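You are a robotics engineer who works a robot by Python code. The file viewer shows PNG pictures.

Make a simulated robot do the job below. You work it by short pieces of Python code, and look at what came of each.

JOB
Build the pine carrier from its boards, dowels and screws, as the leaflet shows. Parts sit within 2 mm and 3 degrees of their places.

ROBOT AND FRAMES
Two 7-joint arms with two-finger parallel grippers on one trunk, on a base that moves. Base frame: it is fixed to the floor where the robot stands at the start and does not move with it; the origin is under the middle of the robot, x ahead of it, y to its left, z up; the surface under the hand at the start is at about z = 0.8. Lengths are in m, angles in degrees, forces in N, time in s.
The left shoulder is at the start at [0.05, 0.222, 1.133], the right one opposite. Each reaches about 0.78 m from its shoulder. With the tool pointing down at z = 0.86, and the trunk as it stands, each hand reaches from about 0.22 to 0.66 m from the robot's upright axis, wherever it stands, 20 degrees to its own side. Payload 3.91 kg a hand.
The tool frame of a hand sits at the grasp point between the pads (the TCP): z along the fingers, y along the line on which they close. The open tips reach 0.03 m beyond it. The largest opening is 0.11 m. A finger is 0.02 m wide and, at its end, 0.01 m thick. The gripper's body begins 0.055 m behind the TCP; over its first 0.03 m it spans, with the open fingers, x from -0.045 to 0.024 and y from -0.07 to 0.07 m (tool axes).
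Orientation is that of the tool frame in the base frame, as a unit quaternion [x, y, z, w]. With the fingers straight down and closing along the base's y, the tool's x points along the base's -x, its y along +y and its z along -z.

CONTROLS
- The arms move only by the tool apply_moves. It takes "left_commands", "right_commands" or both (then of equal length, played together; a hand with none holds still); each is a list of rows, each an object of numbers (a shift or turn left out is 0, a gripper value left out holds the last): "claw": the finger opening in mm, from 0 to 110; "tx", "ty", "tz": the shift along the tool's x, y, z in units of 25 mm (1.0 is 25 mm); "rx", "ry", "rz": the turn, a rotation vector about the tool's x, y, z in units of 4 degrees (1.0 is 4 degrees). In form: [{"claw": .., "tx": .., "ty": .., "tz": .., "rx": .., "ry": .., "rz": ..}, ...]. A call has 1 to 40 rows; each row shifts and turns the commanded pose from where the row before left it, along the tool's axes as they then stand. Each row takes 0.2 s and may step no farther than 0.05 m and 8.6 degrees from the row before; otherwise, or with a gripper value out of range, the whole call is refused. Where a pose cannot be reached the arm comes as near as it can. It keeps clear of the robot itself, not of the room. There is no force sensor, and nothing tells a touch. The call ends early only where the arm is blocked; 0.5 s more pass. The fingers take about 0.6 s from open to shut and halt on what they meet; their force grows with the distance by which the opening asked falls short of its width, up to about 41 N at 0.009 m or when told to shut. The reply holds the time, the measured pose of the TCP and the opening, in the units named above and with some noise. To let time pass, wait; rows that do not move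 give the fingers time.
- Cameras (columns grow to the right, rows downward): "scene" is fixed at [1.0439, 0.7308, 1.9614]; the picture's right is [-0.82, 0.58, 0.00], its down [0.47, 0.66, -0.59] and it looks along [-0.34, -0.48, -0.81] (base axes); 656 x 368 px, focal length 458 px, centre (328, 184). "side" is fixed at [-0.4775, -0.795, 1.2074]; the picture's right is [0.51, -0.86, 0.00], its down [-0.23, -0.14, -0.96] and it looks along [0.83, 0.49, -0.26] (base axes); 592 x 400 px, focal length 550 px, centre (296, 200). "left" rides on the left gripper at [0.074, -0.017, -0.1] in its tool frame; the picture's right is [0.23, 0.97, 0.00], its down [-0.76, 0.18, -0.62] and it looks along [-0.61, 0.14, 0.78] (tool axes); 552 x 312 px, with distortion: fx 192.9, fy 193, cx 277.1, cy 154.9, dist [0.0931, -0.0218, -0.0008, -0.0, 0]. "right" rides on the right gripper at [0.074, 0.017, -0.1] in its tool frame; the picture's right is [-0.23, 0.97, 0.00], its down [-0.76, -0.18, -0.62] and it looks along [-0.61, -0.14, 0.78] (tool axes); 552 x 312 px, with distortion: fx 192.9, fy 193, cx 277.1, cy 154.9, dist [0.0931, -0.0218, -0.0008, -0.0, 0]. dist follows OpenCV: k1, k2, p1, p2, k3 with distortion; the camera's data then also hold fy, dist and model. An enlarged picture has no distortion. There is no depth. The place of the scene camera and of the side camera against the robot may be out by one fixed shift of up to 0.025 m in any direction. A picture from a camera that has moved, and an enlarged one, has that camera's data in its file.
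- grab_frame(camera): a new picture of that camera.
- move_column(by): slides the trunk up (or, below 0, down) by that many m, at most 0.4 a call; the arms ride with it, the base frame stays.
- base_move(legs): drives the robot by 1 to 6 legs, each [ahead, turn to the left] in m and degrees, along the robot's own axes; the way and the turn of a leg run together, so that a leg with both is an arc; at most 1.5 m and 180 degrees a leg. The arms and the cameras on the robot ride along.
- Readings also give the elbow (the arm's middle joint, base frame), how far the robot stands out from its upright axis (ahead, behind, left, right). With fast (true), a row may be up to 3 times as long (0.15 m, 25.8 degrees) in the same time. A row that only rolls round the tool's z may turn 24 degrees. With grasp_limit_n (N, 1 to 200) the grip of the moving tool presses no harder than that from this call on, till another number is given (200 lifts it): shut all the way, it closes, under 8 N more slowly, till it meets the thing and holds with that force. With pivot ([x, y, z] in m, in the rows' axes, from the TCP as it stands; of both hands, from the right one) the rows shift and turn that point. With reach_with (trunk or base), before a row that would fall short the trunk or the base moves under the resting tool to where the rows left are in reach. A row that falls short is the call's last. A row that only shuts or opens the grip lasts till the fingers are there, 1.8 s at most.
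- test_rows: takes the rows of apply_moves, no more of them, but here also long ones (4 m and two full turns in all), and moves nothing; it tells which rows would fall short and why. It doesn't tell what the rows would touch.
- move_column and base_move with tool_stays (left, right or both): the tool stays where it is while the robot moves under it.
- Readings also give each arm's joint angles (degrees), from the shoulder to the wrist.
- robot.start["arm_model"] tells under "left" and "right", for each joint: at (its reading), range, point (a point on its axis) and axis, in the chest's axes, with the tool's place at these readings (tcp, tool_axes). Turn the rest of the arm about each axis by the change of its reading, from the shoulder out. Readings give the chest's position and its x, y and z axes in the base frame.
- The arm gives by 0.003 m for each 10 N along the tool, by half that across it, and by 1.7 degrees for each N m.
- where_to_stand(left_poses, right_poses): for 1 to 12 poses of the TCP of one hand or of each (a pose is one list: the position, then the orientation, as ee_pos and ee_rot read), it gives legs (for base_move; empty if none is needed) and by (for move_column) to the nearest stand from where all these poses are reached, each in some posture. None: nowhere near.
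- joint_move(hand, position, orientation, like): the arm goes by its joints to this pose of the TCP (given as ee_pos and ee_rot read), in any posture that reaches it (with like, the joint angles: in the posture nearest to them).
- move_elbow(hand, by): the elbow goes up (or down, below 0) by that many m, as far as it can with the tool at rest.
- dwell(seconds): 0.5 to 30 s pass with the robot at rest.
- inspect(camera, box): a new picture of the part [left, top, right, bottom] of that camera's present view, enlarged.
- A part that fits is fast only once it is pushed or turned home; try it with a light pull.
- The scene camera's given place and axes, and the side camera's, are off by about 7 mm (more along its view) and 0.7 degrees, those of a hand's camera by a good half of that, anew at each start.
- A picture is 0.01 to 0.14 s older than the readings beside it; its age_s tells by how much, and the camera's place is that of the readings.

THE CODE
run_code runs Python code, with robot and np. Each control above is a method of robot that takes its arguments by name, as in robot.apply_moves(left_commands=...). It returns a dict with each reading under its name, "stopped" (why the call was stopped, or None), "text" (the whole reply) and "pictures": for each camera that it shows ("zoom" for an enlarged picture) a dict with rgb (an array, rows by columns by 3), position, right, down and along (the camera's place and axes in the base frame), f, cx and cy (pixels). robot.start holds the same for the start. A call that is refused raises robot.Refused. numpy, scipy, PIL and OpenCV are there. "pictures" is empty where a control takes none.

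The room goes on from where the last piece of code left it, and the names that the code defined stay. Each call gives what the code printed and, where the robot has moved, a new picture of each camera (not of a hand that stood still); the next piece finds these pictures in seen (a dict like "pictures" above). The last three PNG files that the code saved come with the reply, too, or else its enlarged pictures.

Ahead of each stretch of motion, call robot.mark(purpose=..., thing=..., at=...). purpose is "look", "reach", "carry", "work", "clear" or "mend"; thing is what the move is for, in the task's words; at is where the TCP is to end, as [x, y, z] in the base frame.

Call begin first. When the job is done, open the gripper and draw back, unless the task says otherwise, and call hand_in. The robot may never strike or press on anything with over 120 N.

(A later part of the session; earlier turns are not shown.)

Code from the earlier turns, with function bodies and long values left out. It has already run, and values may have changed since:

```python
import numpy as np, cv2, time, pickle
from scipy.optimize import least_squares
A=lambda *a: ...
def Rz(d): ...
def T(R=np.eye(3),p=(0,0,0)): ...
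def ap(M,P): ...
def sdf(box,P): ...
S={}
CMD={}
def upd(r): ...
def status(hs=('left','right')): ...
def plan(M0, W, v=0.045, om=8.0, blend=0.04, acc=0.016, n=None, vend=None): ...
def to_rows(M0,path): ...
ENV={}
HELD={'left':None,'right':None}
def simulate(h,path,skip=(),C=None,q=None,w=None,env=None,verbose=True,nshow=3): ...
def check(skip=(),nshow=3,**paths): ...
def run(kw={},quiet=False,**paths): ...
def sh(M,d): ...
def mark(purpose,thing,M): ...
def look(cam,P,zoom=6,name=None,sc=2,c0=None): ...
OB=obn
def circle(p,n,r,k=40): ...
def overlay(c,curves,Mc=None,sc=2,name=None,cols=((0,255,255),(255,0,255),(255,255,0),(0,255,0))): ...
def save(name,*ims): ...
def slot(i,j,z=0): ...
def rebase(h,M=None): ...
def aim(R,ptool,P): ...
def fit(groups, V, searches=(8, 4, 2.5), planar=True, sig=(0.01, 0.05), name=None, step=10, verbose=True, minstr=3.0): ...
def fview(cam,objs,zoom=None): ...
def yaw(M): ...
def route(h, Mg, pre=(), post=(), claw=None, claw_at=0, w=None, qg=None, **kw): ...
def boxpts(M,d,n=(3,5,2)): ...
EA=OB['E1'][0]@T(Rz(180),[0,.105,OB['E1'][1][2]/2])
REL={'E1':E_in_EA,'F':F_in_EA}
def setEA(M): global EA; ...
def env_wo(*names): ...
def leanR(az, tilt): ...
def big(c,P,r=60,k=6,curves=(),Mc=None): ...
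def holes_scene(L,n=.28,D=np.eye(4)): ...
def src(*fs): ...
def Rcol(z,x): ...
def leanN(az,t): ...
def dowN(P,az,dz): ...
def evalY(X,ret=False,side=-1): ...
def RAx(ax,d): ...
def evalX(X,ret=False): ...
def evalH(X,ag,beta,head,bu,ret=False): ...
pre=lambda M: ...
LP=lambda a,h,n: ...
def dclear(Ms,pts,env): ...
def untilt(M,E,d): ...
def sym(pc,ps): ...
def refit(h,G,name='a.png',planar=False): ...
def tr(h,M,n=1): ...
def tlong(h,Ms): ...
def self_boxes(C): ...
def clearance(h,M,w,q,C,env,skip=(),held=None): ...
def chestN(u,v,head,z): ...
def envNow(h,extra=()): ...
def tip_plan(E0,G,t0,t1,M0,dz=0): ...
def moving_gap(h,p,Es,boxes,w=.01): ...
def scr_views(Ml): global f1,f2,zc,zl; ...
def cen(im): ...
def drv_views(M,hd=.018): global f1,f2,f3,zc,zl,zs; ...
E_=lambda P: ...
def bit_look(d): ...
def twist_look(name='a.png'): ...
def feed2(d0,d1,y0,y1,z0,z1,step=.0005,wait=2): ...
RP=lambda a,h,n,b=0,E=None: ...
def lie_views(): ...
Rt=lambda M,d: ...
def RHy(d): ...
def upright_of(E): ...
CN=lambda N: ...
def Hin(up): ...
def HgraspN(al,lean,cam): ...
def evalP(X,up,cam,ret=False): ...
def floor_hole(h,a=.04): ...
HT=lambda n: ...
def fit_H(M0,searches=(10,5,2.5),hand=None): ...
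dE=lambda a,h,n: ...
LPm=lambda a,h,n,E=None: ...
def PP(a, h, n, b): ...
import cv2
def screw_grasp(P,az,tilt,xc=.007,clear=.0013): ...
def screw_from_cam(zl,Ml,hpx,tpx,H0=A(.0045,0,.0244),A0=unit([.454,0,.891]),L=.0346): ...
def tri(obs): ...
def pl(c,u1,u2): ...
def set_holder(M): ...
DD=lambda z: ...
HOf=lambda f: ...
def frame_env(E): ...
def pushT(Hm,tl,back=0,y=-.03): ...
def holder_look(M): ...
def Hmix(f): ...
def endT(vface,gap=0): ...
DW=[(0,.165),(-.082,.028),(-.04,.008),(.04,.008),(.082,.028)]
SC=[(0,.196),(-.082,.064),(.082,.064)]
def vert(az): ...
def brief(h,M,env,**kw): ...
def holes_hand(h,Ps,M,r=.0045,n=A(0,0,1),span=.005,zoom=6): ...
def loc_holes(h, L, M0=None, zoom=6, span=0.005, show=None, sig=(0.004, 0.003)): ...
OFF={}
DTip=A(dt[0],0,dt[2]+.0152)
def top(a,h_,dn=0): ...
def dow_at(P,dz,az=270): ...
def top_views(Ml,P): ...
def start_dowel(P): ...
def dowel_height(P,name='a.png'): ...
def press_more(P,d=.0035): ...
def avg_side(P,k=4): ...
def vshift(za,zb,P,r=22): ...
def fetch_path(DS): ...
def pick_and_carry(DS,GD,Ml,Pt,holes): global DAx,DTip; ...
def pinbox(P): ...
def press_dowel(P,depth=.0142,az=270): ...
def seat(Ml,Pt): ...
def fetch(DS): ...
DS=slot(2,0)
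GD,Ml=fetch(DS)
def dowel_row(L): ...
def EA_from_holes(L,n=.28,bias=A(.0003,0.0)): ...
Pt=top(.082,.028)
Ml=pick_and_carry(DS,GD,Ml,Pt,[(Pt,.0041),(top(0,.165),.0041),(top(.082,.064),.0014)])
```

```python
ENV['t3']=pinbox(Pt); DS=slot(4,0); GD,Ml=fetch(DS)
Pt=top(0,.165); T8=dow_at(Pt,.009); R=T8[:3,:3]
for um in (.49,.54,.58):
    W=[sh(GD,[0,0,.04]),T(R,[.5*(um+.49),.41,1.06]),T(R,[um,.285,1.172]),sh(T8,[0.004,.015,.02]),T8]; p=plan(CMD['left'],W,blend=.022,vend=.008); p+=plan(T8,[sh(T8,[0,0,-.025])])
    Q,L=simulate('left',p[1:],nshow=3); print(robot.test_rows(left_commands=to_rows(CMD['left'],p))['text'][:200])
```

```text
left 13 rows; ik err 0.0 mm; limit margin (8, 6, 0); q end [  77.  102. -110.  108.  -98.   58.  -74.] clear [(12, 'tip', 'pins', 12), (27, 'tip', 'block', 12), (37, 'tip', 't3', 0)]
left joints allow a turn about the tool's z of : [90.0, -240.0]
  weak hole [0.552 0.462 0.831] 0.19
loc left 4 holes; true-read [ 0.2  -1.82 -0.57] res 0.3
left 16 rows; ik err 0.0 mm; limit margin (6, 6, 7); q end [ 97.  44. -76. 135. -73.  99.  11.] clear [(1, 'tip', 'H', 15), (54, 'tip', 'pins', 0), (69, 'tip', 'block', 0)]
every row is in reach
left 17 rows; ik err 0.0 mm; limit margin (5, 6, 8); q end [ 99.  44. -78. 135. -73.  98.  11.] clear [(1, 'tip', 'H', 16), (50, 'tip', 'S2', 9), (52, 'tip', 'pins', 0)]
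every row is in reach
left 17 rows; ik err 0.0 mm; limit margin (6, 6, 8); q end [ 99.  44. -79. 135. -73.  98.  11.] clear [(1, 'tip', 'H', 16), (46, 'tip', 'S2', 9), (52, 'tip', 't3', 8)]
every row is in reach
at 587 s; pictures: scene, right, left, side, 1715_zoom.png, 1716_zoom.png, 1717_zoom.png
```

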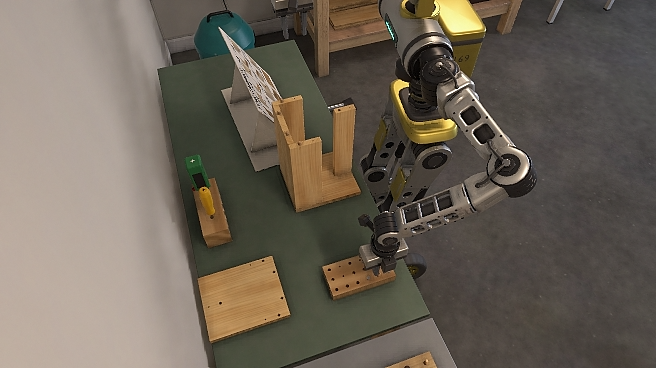

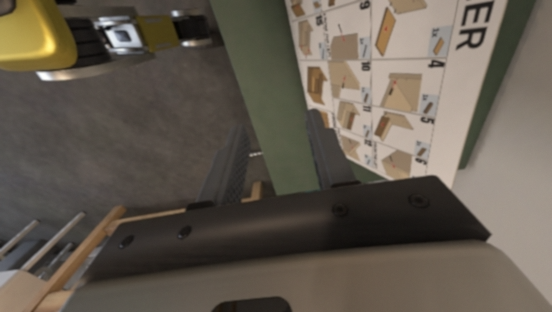

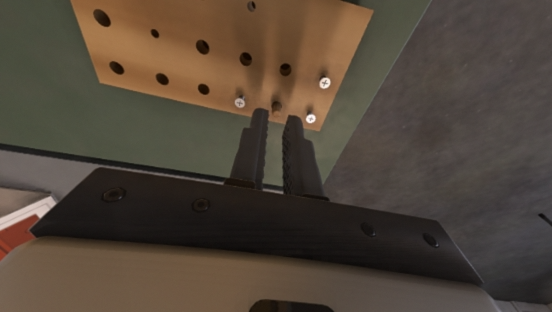

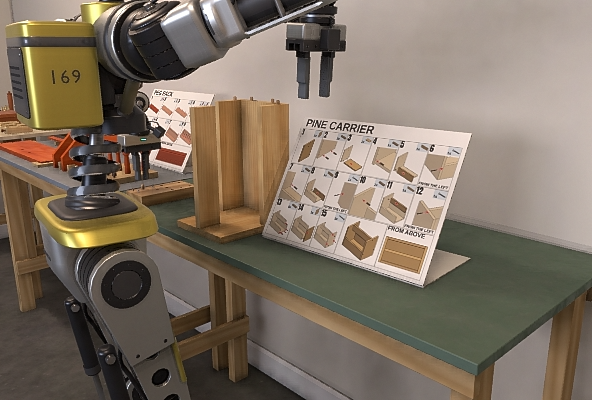

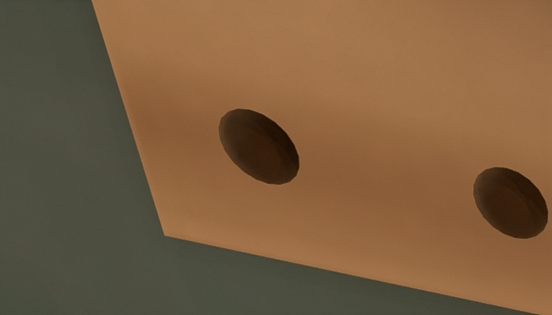

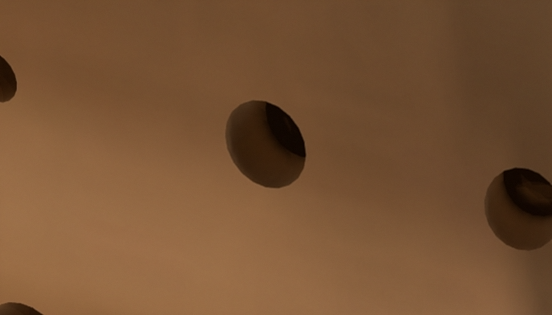

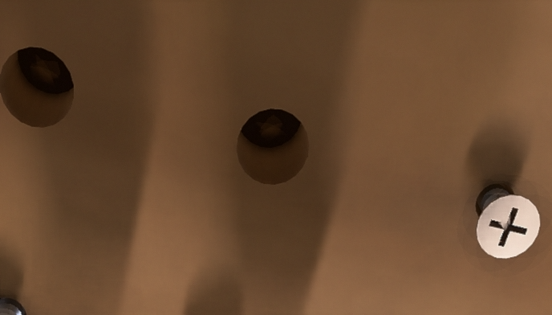

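```python
EA_from_holes([(0,.165,.004)]+[(a,h_,.0015) for a,h_ in SC]); Pt=top(0,.165)
BH=[(slot(0,1),.0045),(slot(0,0),.0045),(slot(2,1),.0045),(slot(4,1),.0045),(slot(2,0),.0045)]
Ml=pick_and_carry(DS,GD,Ml,Pt,[(Pt,.0041),(top(0,.196),.0014),(top(.082,.064),.0014)])
```

```text
(0, 0.165) [  0.7  165.19 280.  ] r 4.15 sc 0.83
(0, 0.196) [  0.3  196.22 280.  ] r 1.45 sc 0.76
(-0.082, 0.064) [-81.3   64.19 280.  ] r 1.30 sc 0.76
(0.082, 0.064) [ 82.86  64.55 280.  ] r 1.40 sc 0.80
frame shift [0.64 0.29] deg 0.14 res 0.17
left joints allow a turn about the tool's z of : [90.0, -240.0]
loc left 5 holes; true-read [ 1.59 -1.86  0.85] res 0.3
dowel in tool [-0.2353 -1.0419 32.2317]
left joints allow a turn about the tool's z of : [90.0, -240.0]
left 14 rows; ik err 0.0 mm; limit margin (4, 6, 7); q end [100.  43. -73. 133. -68. 102.  12.] clear [(9, 'held', 'H', 13), (52, 'held', 'pins', 0), (67, 'held', 'block', 0)]
left joints allow a turn about the tool's z of : [180.0, -170.0]
left [0.4705 0.1468 1.1534] w 6.2 q [102.  44. -75. 133. -67. 101.  11.] err mm [-2.   1.1  1.2] deg [-0.02  0.01 -0.04]
chest [0.1768 0.0571 1.2294] head -8.60 t 592.4
loc left 3 holes; true-read [ 0.72 -0.86  0.18] res 0.6
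tip-hole [-1.3106  0.2264 10.3407]
at 592 s; pictures: scene, left, side, b.png, a.png
```

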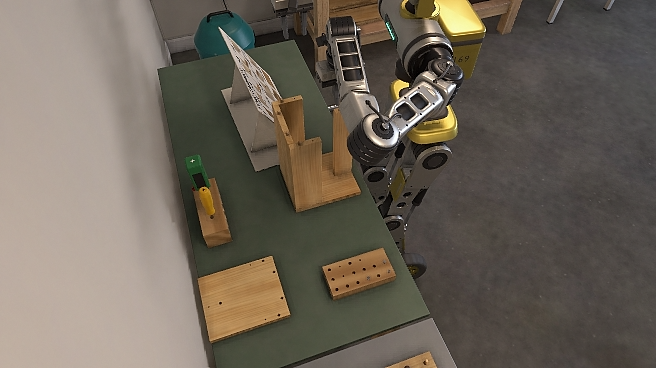

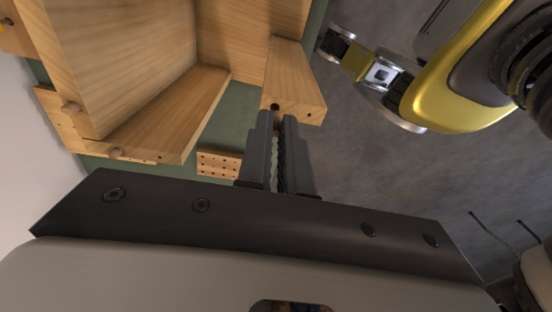

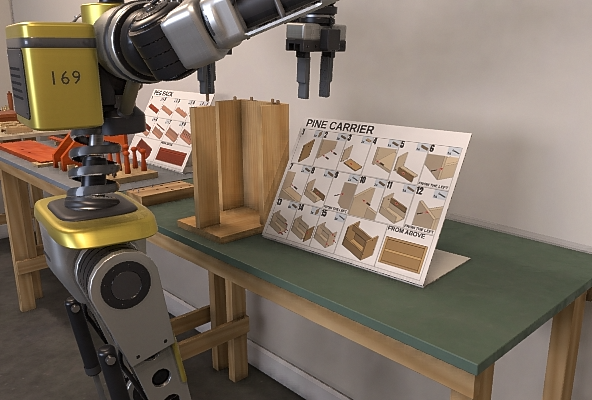

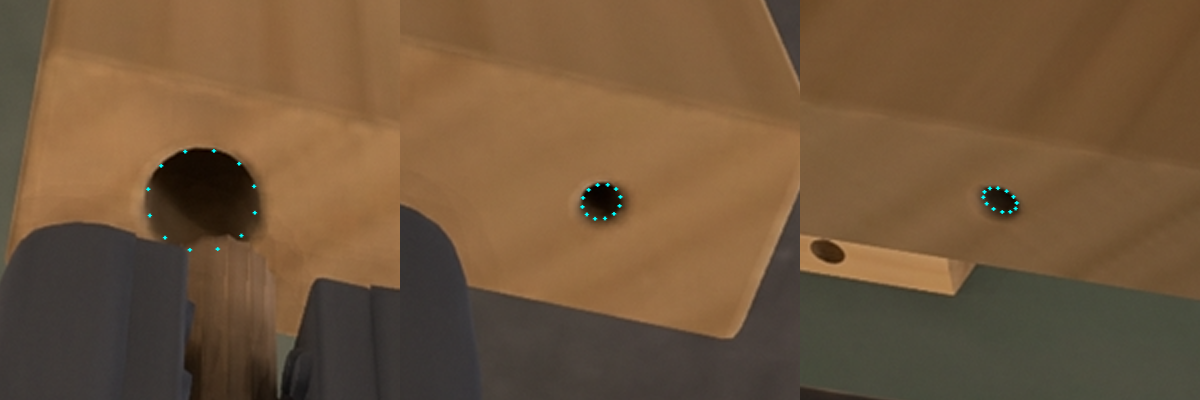

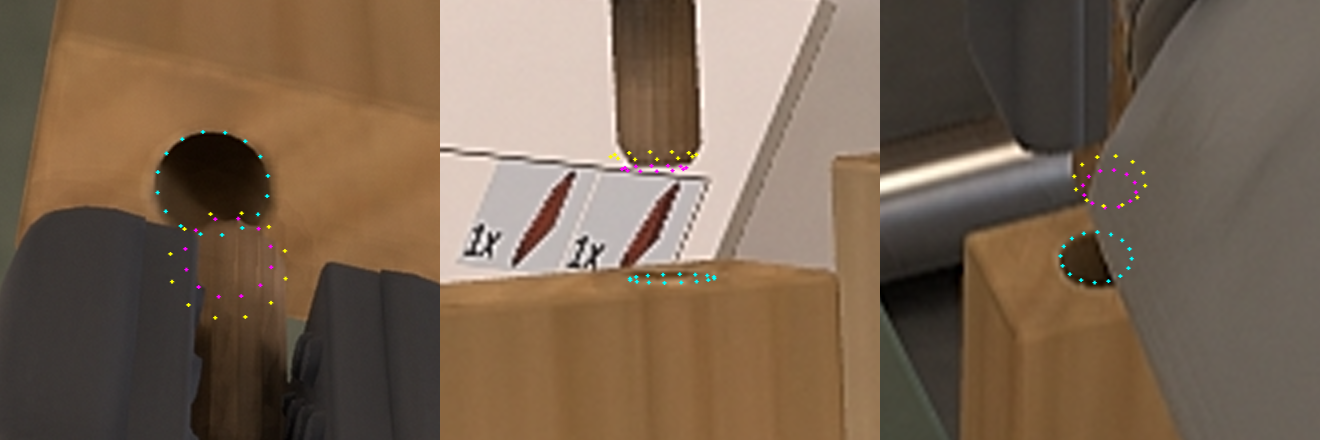

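```python
Ml2=sh(Ml,[.0004,-.0002,-.0002]); rebase('left',Ml2); OFF['left']=Ml2[:3,3]-S['left'][:3,3]
Mt=start_dowel(Pt); dep=(ap(Mt,DTip)-Pt)[2]
if dep<-.004: press_dowel(Pt,.013)
else: top_views(Mt,Pt); print('NOT IN')
```

```text
left joints allow a turn about the tool's z of : [180.0, -190.0]
left [0.472  0.1483 1.1325] w 6.2 q [ 99.  45. -77. 135. -71.  99.  11.] err mm [-0.6  2.5  3.8] deg [ 0.   -0.15 -0.04]
chest [0.1762 0.0577 1.2303] head -8.60 t 594.3
tip-hole by reading [  0.68   1.48 -10.76]
left joints allow a turn about the tool's z of : [180.0, -170.0]
left joints allow a turn about the tool's z of : [180.0, -170.0]
STOPPED: stopped in row 9 (left hand): the arm was blocked; the commanded pose is now the measured one
left joints allow a turn about the tool's z of : [180.0, -170.0]
stopped in row 9 (left hand) : the arm was blocked; the commanded pose is now the measured one
left [0.4745 0.1487 1.1346] w 0.1 q [ 99.  45. -76. 135. -72.  99.  11.] err mm [0. 0. 0.] deg [0. 0. 0.]
chest [0.1768 0.057  1.2294] head -8.60 t 599.0
tips above the end, by reading [3.81 1.13 9.18]
at 599 s; pictures: scene, left, side, a.png
```

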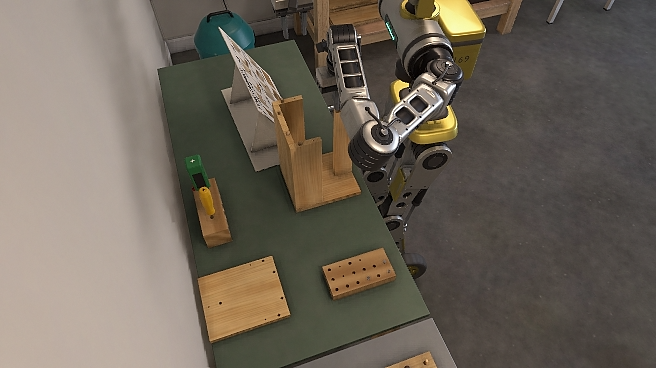

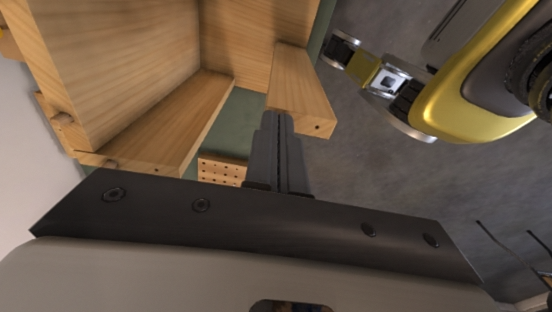

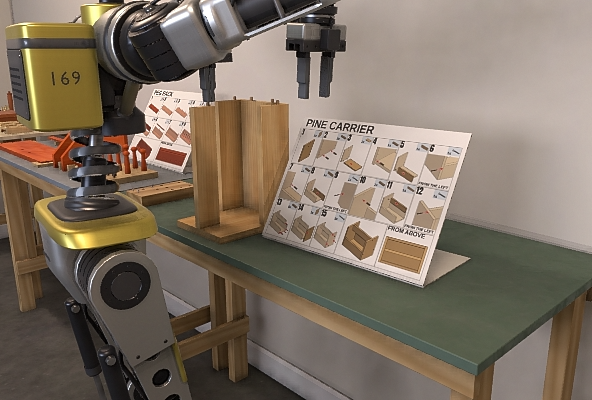

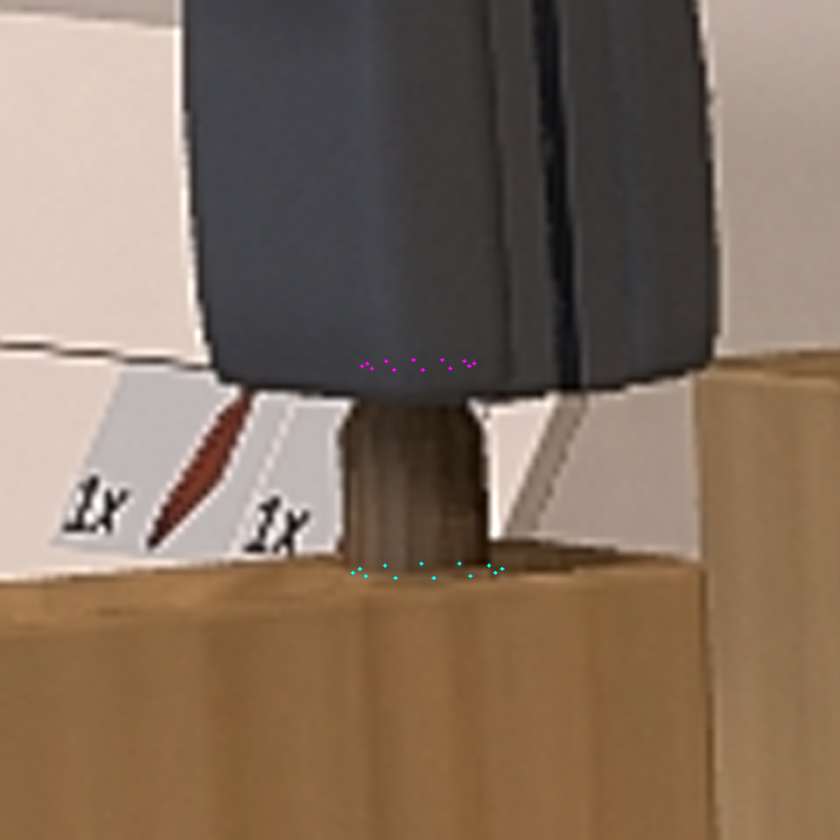

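```python
ENV['t4']=pinbox(Pt); HELD['left']=None
def leanU(az,tl): return leanR(az,tl)@Rz(180)   # camera on the upper side
def hookT(E,tl,depth=.008,gap=0.,y=0.,Rf=leanU):
    # fingers' lower faces on the top of End B's far edge; E: board pose
    t=np.radians(tl); s=-1 if Rf is leanU else 1
    return T(E[:3,:3],[E[0,3],E[1,3],0])@aim(Rf(180,tl),[s*.01,0,.03],[.105+gap+depth*np.tan(t),y,.8154-depth])
def sideT(E,tl,gap=0.,Rf=leanU,x=0.):
    s=-1 if Rf is leanU else 1; R=Rf(180,tl); sy=-np.sign(R[1,1])
    return T(E[:3,:3],[E[0,3],E[1,3],0])@aim(R,[s*.01,sy*.01,.03],[x+.004,.09+gap,.8035])
E20=OB['E2'][0].copy(); E21=T(p=[.852,.362,.8076]); envE=env_wo('E2')
for dz in (-.12,-.16,-.2):
    C=sh(S['C'],[0,0,dz]); print('trunk',dz)
    for Rf in (leanU,leanR):
        print(' ',Rf.__name__,'side',brief('left',sideT(E20,42,.008,Rf),envE,C=C,w=0.001),'hook',[(tl,brief('left',hookT(E21,tl,.006,.003,0,Rf),envE,C=C,w=.08,n=10)) for tl in (48,53)])
```

```text
trunk -0.12
  leanU side (0.043, [76, 61, -99, 45, -66, 29, -18]) hook [(48, (0.025, [78, 32, -104, 29, -87, 24, 13])), (53, (0.025, [81, 34, -118, 36, -93, 14, 30]))]
  leanR side (0.042, [72, 61, -92, 45, 108, -31, -17]) hook [(48, (0.025, [81, 31, -114, 29, 103, -22, 12])), (53, (0.018, [55, 24, -18, 36, 29, -37, -2]))]
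trunk -0.16
  leanU side (0.043, [81, 64, -98, 50, -74, 34, -12]) hook [(48, (0.025, [83, 36, -103, 37, -95, 28, 19])), (53, (0.025, [84, 38, -110, 43, -103, 21, 33]))]
  leanR side (0.042, [77, 64, -91, 50, 102, -35, -12]) hook [(48, (0.025, [60, 23, -14, 37, 26, -49, -2])), (53, (0.018, [56, 25, -16, 43, 27, -44, 0]))]
trunk -0.2
  leanU side (0.043, [85, 66, -95, 53, -80, 39, -9]) hook [(48, (0.025, [87, 38, -100, 41, -98, 33, 21])), (53, (0.025, [87, 41, -105, 47, -106, 27, 32]))]
  leanR side (0.042, [82, 66, -89, 52, 97, -41, -8]) hook [(48, (0.025, [62, 25, -15, 41, 26, -55, -1])), (53, (0.018, [58, 26, -16, 47, 26, -50, 2]))]
at 599 s; pictures: none, as the robot has not moved
```

```python
z1=look('scene',[.98,-.9,.1],4); z2=look('side',[.98,.35,.08],4); z3=look('scene',[.97,.5,.8],5)
cv=[np.array([[u,v,z] for v in np.arange(-2,1,.03)]) for u,z in ((.985,0),(.96,0),(.985,.8))]
save('a.png',np.hstack([overlay(z1,cv,sc=1.3),overlay(z2,cv,sc=1.3)[:478]]),overlay(z3,cv,sc=1.3))
```

```text
at 599 s; pictures: a.png
```

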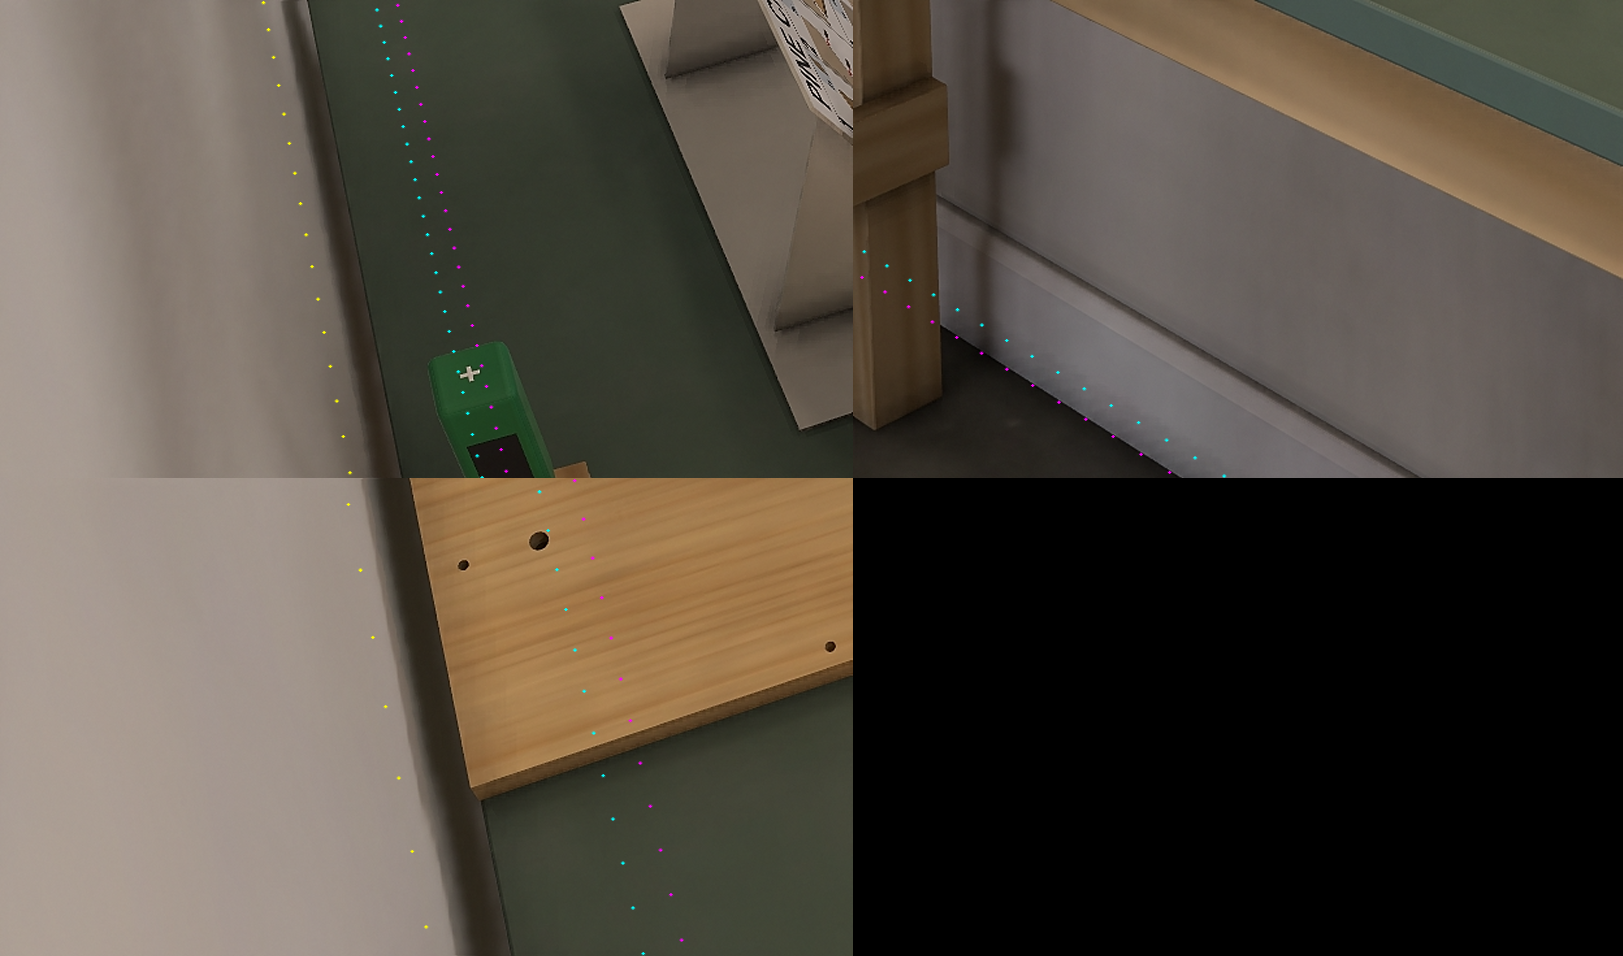

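```python
import re,glob
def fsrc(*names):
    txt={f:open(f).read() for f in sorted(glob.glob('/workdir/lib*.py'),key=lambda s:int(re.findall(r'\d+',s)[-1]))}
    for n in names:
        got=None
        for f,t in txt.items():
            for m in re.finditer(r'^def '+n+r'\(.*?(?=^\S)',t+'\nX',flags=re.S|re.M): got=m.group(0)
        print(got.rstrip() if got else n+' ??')
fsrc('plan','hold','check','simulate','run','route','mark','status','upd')
```

```text
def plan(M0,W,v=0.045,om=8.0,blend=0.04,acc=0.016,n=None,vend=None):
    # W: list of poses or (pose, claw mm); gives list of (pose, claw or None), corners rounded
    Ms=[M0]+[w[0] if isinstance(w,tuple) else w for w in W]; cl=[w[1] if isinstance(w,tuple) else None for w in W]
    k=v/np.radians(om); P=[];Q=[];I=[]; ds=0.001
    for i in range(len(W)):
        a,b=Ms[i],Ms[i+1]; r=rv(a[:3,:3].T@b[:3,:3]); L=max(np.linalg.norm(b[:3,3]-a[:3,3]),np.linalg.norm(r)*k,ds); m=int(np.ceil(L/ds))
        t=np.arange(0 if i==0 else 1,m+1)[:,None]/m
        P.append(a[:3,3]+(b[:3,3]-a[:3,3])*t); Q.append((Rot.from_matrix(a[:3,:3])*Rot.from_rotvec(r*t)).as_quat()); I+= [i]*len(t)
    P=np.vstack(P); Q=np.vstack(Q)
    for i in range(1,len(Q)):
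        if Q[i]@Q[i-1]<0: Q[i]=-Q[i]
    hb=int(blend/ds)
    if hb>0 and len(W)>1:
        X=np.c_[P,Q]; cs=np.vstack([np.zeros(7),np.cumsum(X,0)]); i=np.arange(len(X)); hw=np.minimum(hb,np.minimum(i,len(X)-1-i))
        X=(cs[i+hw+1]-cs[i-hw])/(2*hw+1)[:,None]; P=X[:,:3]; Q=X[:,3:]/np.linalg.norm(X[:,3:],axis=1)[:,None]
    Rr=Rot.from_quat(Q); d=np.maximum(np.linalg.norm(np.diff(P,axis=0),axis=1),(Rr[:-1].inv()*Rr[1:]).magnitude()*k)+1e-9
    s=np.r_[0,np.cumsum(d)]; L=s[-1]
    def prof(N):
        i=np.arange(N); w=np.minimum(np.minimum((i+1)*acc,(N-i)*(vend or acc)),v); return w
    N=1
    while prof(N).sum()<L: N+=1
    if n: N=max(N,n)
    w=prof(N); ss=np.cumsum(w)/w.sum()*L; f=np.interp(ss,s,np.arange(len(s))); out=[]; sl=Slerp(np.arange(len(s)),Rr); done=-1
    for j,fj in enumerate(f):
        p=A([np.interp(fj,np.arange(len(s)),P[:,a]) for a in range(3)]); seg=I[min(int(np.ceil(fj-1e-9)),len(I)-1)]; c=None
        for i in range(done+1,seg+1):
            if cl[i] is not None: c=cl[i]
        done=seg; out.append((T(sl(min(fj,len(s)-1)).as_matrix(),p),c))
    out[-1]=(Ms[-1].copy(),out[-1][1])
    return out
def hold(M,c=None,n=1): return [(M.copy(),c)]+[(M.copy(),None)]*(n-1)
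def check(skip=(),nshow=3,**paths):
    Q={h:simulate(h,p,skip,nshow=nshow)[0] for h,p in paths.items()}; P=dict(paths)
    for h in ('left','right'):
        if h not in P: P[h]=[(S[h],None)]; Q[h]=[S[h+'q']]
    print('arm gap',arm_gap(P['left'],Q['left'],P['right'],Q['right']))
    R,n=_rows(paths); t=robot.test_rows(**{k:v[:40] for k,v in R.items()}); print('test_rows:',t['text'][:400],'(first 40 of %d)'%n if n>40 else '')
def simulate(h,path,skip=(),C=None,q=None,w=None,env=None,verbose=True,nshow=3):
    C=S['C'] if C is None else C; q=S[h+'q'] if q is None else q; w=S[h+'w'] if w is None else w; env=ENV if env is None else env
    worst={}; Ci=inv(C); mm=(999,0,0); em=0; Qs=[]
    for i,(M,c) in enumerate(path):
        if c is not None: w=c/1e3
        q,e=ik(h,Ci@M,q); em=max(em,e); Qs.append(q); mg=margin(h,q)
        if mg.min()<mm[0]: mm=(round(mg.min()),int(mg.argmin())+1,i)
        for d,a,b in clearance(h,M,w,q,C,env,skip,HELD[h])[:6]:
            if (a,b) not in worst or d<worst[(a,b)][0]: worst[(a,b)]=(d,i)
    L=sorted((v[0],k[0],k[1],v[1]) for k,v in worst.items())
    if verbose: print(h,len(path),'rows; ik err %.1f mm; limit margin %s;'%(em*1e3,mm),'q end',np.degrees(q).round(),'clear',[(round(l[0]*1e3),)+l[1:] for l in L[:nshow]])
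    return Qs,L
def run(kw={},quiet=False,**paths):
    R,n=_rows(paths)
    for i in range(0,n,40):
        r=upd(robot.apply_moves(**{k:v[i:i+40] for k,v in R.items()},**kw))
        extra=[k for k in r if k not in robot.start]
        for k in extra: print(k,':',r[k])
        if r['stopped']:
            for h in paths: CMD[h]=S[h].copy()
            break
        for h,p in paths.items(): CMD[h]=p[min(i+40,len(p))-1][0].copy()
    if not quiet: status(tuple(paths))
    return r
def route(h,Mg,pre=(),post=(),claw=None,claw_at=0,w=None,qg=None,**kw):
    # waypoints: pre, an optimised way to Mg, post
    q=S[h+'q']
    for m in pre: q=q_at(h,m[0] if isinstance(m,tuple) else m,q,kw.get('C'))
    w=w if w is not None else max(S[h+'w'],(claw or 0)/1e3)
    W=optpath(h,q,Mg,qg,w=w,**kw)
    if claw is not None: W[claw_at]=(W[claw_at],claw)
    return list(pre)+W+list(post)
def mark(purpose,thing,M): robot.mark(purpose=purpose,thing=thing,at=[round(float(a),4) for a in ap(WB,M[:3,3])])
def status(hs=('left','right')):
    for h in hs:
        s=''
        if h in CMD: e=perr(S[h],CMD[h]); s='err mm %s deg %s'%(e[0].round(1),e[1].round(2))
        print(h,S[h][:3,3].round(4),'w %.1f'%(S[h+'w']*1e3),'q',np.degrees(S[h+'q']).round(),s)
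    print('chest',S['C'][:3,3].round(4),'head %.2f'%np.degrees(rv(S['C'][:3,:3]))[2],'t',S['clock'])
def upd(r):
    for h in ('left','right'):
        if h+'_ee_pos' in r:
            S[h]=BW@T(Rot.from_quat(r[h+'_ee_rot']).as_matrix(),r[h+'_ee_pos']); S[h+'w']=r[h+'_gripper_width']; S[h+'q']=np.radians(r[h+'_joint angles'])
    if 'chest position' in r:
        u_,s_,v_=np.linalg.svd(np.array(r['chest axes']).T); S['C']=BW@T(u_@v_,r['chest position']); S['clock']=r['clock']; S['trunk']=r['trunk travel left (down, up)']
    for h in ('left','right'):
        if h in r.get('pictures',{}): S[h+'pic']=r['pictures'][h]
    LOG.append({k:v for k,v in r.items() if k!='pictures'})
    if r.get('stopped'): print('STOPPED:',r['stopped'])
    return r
at 599 s; pictures: none, as the robot has not moved
```

```python
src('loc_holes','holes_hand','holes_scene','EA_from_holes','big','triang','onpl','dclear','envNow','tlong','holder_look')
for k,(M,d) in ENV.items(): print(k,M[:3,3].round(4),A(d).round(4),'yaw %.1f'%yaw(M))
print(OB['E2'][0].round(4),OB['E2'][1]); print(E20.round(4)); print(E21.round(4)); print(EA.round(4)); print({k:v.round(4).tolist() for k,v in REL.items() if k=='E1'})
sc=robot.grab_frame(camera='scene')['pictures']['scene']; sd=robot.grab_frame(camera='side')['pictures']['side']
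save('a.png',cv2.resize(sc['rgb'],None,fx=2,fy=2,interpolation=cv2.INTER_CUBIC)); save('b.png',cv2.resize(sd['rgb'],None,fx=2,fy=2,interpolation=cv2.INTER_CUBIC))
```

```text
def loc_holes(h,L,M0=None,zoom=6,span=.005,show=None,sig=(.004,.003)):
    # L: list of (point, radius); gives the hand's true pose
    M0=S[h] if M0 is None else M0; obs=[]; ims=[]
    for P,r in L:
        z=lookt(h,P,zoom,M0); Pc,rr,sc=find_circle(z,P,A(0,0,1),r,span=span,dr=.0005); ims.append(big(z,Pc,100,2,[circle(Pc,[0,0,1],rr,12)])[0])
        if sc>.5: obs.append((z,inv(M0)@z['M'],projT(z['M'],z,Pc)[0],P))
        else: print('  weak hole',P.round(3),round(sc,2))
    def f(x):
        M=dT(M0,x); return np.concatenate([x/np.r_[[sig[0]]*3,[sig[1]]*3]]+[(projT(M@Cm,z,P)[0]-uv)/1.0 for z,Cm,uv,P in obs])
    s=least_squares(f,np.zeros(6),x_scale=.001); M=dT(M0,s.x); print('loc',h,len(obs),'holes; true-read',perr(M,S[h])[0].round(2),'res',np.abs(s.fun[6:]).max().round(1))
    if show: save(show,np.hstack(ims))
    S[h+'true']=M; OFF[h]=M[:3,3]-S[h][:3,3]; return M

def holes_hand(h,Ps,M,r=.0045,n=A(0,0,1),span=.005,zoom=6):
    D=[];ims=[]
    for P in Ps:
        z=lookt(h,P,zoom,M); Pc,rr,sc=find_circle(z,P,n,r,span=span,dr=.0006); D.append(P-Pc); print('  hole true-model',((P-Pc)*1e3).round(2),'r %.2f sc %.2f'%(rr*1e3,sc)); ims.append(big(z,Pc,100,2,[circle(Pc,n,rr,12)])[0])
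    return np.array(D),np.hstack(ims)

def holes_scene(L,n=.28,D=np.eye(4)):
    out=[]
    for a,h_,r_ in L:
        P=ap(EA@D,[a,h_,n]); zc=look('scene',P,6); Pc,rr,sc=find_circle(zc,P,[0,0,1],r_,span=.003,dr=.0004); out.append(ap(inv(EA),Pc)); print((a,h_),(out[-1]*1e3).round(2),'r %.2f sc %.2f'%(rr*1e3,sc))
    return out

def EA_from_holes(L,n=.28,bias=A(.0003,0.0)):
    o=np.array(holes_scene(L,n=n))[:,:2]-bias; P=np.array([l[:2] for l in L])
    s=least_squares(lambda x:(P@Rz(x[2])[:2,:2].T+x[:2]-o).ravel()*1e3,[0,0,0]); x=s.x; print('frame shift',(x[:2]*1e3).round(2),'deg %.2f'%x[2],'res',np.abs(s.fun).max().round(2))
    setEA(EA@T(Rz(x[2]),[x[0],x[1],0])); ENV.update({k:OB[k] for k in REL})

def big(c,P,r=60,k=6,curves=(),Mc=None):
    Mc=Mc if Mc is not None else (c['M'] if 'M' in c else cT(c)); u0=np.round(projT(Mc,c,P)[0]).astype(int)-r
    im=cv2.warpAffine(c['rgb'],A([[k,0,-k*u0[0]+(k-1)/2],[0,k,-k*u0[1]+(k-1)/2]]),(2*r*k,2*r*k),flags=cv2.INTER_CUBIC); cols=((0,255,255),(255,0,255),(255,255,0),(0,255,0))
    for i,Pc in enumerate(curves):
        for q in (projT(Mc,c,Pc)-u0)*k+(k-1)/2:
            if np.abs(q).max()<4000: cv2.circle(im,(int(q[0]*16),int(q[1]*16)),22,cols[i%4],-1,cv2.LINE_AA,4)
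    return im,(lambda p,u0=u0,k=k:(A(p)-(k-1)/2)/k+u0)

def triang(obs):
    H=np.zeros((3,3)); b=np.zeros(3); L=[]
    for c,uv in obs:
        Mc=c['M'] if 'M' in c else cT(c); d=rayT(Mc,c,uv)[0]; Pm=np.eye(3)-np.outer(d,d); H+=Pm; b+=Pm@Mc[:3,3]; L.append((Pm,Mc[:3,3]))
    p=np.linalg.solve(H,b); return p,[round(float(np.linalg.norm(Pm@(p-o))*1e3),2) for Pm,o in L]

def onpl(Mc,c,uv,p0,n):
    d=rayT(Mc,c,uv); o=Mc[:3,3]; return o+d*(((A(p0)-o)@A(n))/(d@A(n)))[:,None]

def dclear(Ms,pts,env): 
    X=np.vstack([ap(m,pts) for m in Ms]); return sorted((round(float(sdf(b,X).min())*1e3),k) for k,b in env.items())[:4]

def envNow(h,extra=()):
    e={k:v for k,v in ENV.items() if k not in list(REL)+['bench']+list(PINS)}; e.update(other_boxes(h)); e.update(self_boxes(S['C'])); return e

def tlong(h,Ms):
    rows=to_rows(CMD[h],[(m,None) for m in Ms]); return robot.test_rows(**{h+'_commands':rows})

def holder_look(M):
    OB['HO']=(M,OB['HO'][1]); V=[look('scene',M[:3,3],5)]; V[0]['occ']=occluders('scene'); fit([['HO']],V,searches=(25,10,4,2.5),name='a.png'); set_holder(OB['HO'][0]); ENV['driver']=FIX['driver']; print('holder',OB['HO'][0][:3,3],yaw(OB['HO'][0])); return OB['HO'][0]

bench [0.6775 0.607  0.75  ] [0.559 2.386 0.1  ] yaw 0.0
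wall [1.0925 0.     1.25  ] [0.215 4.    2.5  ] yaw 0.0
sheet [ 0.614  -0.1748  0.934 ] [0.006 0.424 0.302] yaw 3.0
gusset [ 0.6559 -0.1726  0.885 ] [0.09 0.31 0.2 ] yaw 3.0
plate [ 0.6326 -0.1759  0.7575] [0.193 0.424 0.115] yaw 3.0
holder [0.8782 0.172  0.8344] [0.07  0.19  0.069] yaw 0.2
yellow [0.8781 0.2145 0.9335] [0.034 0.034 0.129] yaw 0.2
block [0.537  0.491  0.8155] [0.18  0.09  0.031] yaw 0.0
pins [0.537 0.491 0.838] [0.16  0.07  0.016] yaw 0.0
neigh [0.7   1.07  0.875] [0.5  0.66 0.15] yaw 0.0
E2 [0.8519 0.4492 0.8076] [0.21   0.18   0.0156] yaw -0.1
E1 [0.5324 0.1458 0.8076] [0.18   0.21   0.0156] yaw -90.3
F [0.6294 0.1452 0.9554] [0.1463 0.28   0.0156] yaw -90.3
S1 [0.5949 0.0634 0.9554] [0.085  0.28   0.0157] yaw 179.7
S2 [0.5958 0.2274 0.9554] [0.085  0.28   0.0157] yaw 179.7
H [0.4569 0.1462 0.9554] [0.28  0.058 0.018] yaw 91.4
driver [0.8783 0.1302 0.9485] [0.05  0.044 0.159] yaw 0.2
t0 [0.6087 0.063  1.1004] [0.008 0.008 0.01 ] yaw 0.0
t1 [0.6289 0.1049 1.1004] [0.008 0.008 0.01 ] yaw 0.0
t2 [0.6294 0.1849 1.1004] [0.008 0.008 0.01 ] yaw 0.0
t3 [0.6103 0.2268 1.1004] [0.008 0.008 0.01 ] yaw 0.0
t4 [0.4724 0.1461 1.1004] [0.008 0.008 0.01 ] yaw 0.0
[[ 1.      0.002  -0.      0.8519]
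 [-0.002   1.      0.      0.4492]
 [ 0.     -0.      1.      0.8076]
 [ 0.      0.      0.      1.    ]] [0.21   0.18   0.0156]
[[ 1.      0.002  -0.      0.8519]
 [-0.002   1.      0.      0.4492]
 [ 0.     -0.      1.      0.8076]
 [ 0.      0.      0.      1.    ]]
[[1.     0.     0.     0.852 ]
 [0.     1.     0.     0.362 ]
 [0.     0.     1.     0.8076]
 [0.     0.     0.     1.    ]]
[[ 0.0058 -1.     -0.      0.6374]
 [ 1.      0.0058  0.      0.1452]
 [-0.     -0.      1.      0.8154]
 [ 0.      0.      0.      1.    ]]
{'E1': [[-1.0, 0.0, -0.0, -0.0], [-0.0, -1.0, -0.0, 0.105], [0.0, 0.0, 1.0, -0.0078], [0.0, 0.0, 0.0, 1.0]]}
at 599 s; pictures: a.png, b.png
```

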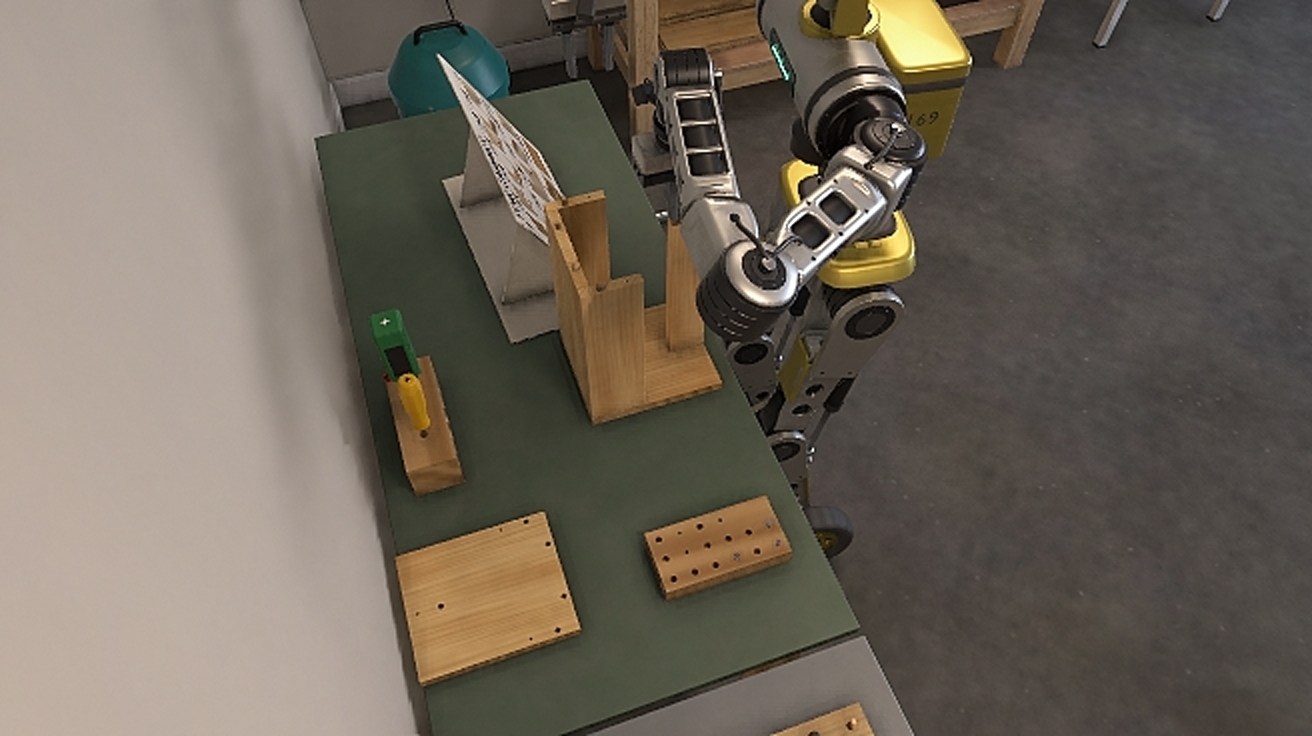

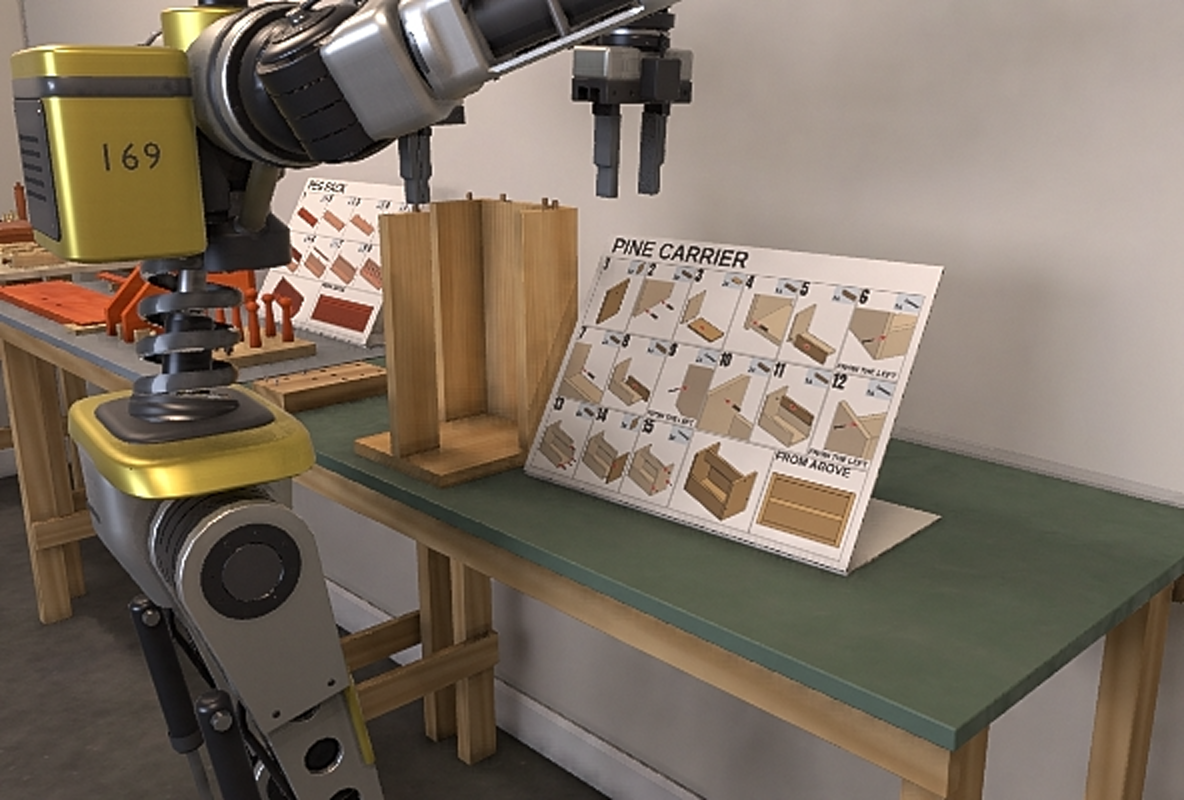

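```python
ENV['wall']=(T(p=[.976+.1,0,1.25]),A(.2,4,2.5))
V=[fview('scene',['E2'])]; fit([['E2']],V,name='a.png'); E20=OB['E2'][0].copy(); print(E20[:3,3],yaw(E20))
Clow=sh(S['C'],[0,0,-.14])
Ms0=sideT(E20,42,.012); print(Ms0.round(3))
Mup=sh(Ms0,[0,0,.14+.035])
W=route('left',Mup,pre=[sh(CMD['left'],[0,.004,.035])],qg=[78,62,-98,48,-70,31,-15],w=.0)
p1=plan(CMD['left'],W)
check(left=p1,nshow=5)
Q,_=simulate('left',p1,verbose=False)
E21=T(np.eye(3),[E20[0,3],.364,.8076])
p2=plan(sh(Mup,[0,0,-.14]),[Ms0,sideT(E21,42,0)],v=.02,blend=.008)
simulate('left',p2,C=Clow,q=Q[-1],w=0,env=env_wo('E2'),nshow=6);
print(clearance('right',sh(S['right'],[0,0,-.14]),.045,S['rightq'],Clow,ENV)[:4])
for k,b in self_boxes(Clow).items(): print(k,min(sdf(ENV[n],boxpts(b[0],b[1],(5,7,5))).min() for n in ['bench','H','E1']).round(3))
```

```text
fit ['E2'] moved mm [-0. -0.  0.] deg [-0. -0. -0.] n 128 sd [0.  0.  0.  0.  0.  0.5]
   med px 0.07, share within 1 px 1.00
[0.8519 0.4492 0.8076] -0.11645409099642057
[[ 0.743 -0.002  0.669  0.843]
 [-0.002 -1.    -0.001  0.561]
 [ 0.669  0.    -0.743  0.832]
 [ 0.     0.     0.     1.   ]]
optpath left costs [0.033] len 0.59 q end [ 72.  65. -78.  50. -85.  40. -11.]
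left 16 rows; ik err 0.0 mm; limit margin (10, 4, 0); q end [ 72.  65. -78.  50. -86.  40. -11.] clear [(15, 'tip', 't4', 0), (25, 'tip', 'H', 0), (30, 'tip', 't3', 5), (35, 'tip', 'S2', 5), (44, 'tip', 'F', 5)]
arm gap (0.113, 'cam', 'cam', 0)
test_rows: every row is in reach 
left 7 rows; ik err 0.0 mm; limit margin (45, 4, 1); q end [  72.   64.  -86.   67. -107.   35.   21.] clear [(4, 'tip', 'bench', 2), (101, 'fore', 'pins', 2), (105, 'tip', 'wall', 0), (109, 'body', 'neigh', 0), (112, 'box', 'block', 4), (130, 'body', 'holder', 6)]
[(0.0949, 'tip', 'sheet'), (0.1138, 'tip', 'gusset'), (0.1299, 'cam', 'S1'), (0.1491, 'cam', 't0')]
chest 0.129
head 0.166
waist 0.141
pelvis 0.147
thigh 0.153
torso 0.092
at 599 s; pictures: scene, side, a.png
```

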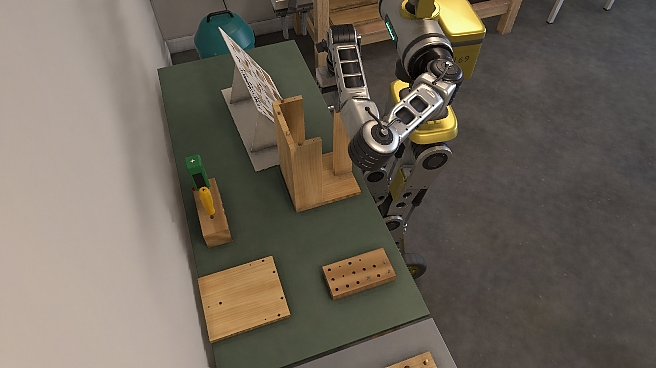

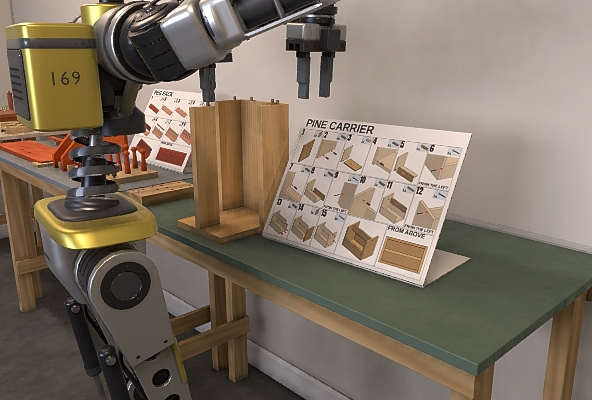

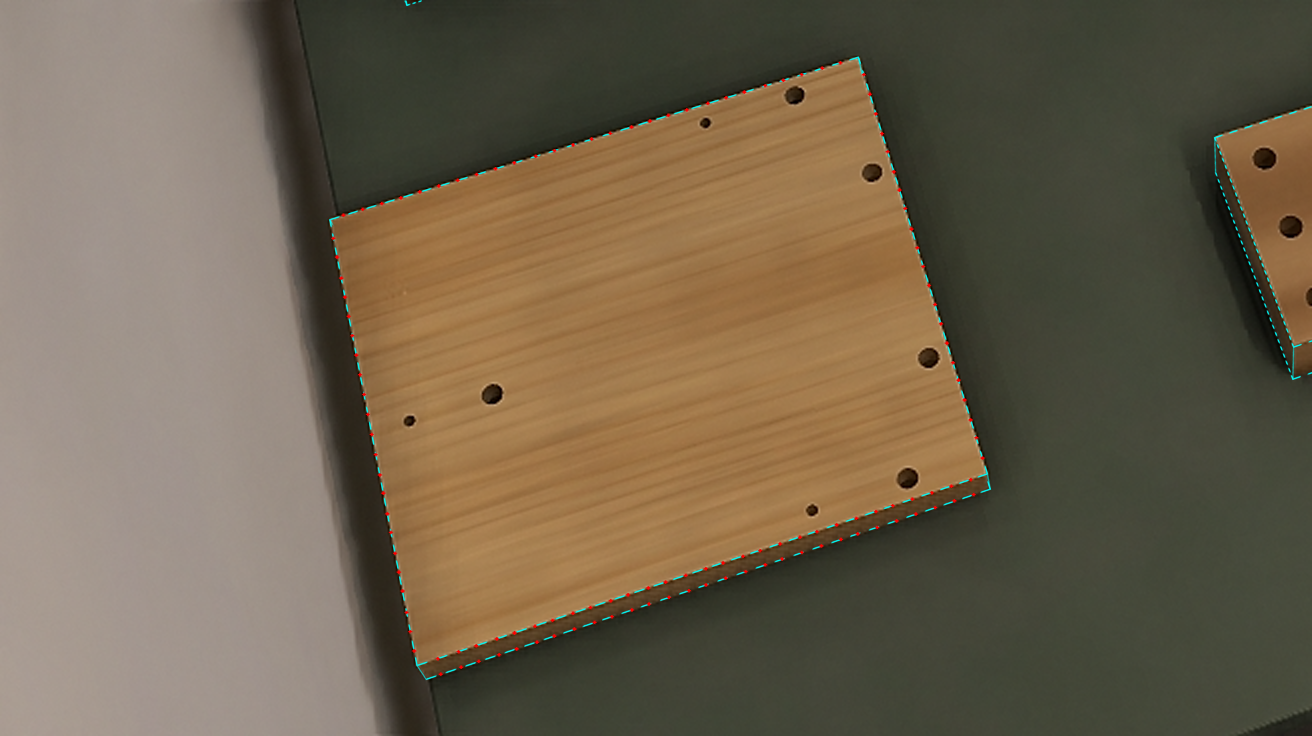

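```python
mark('reach','End B',Ms0)
run(left=p1)
r=upd(robot.move_column(by=-.14)); 
CMD['left']=sh(CMD['left'],[0,0,S['C'][2,3]-(Clow[2,3]+.14)]); CMD['right']=sh(CMD['right'],[0,0,S['C'][2,3]-(Clow[2,3]+.14)]); status()
S['leftpic']=robot.grab_frame(camera='left')['pictures']['left']
L=[(ap(E20,[x,y,.0078]),.003) for x,y in ((-.097,.04),(-.097,-.04),(-.077,.082),(-.077,-.082),(.06,0))]
M=loc_holes('left',L,show='a.png')
```

```text
left joints allow a turn about the tool's z of : [160.0, -180.0]
left [0.8422 0.5604 1.0054] w 0.1 q [ 70.  65. -75.  50. -88.  41. -11.] err mm [-1.3 -0.9 -2.1] deg [ 0.17  0.25 -0.01]
chest [0.1764 0.0572 1.2301] head -8.59 t 602.7
left [0.8426 0.5607 0.865 ] w 0.1 q [ 73.  65. -79.  50. -85.  40. -11.] err mm [-0.9 -0.6 -3.6] deg [0.15 0.14 0.1 ]
right [ 0.5004 -0.1614  1.0205] w 44.7 q [ 121.   50. -101.  120.  -65.   89.  -31.] err mm [ 0.4 -1.4 -0.6] deg [ 0.24 -0.1  -0.4 ]
chest [0.1765 0.0571 1.0905] head -8.60 t 604.9
  weak hole [0.755 0.489 0.815] 0.28
  weak hole [0.755 0.409 0.815] 0.3
  weak hole [0.775 0.531 0.815] 0.06
  weak hole [0.775 0.367 0.815] 0.18
loc left 1 holes; true-read [-0.33 -2.03  1.32] res 0.0
at 605 s; pictures: scene, right, left, side, a.png
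```

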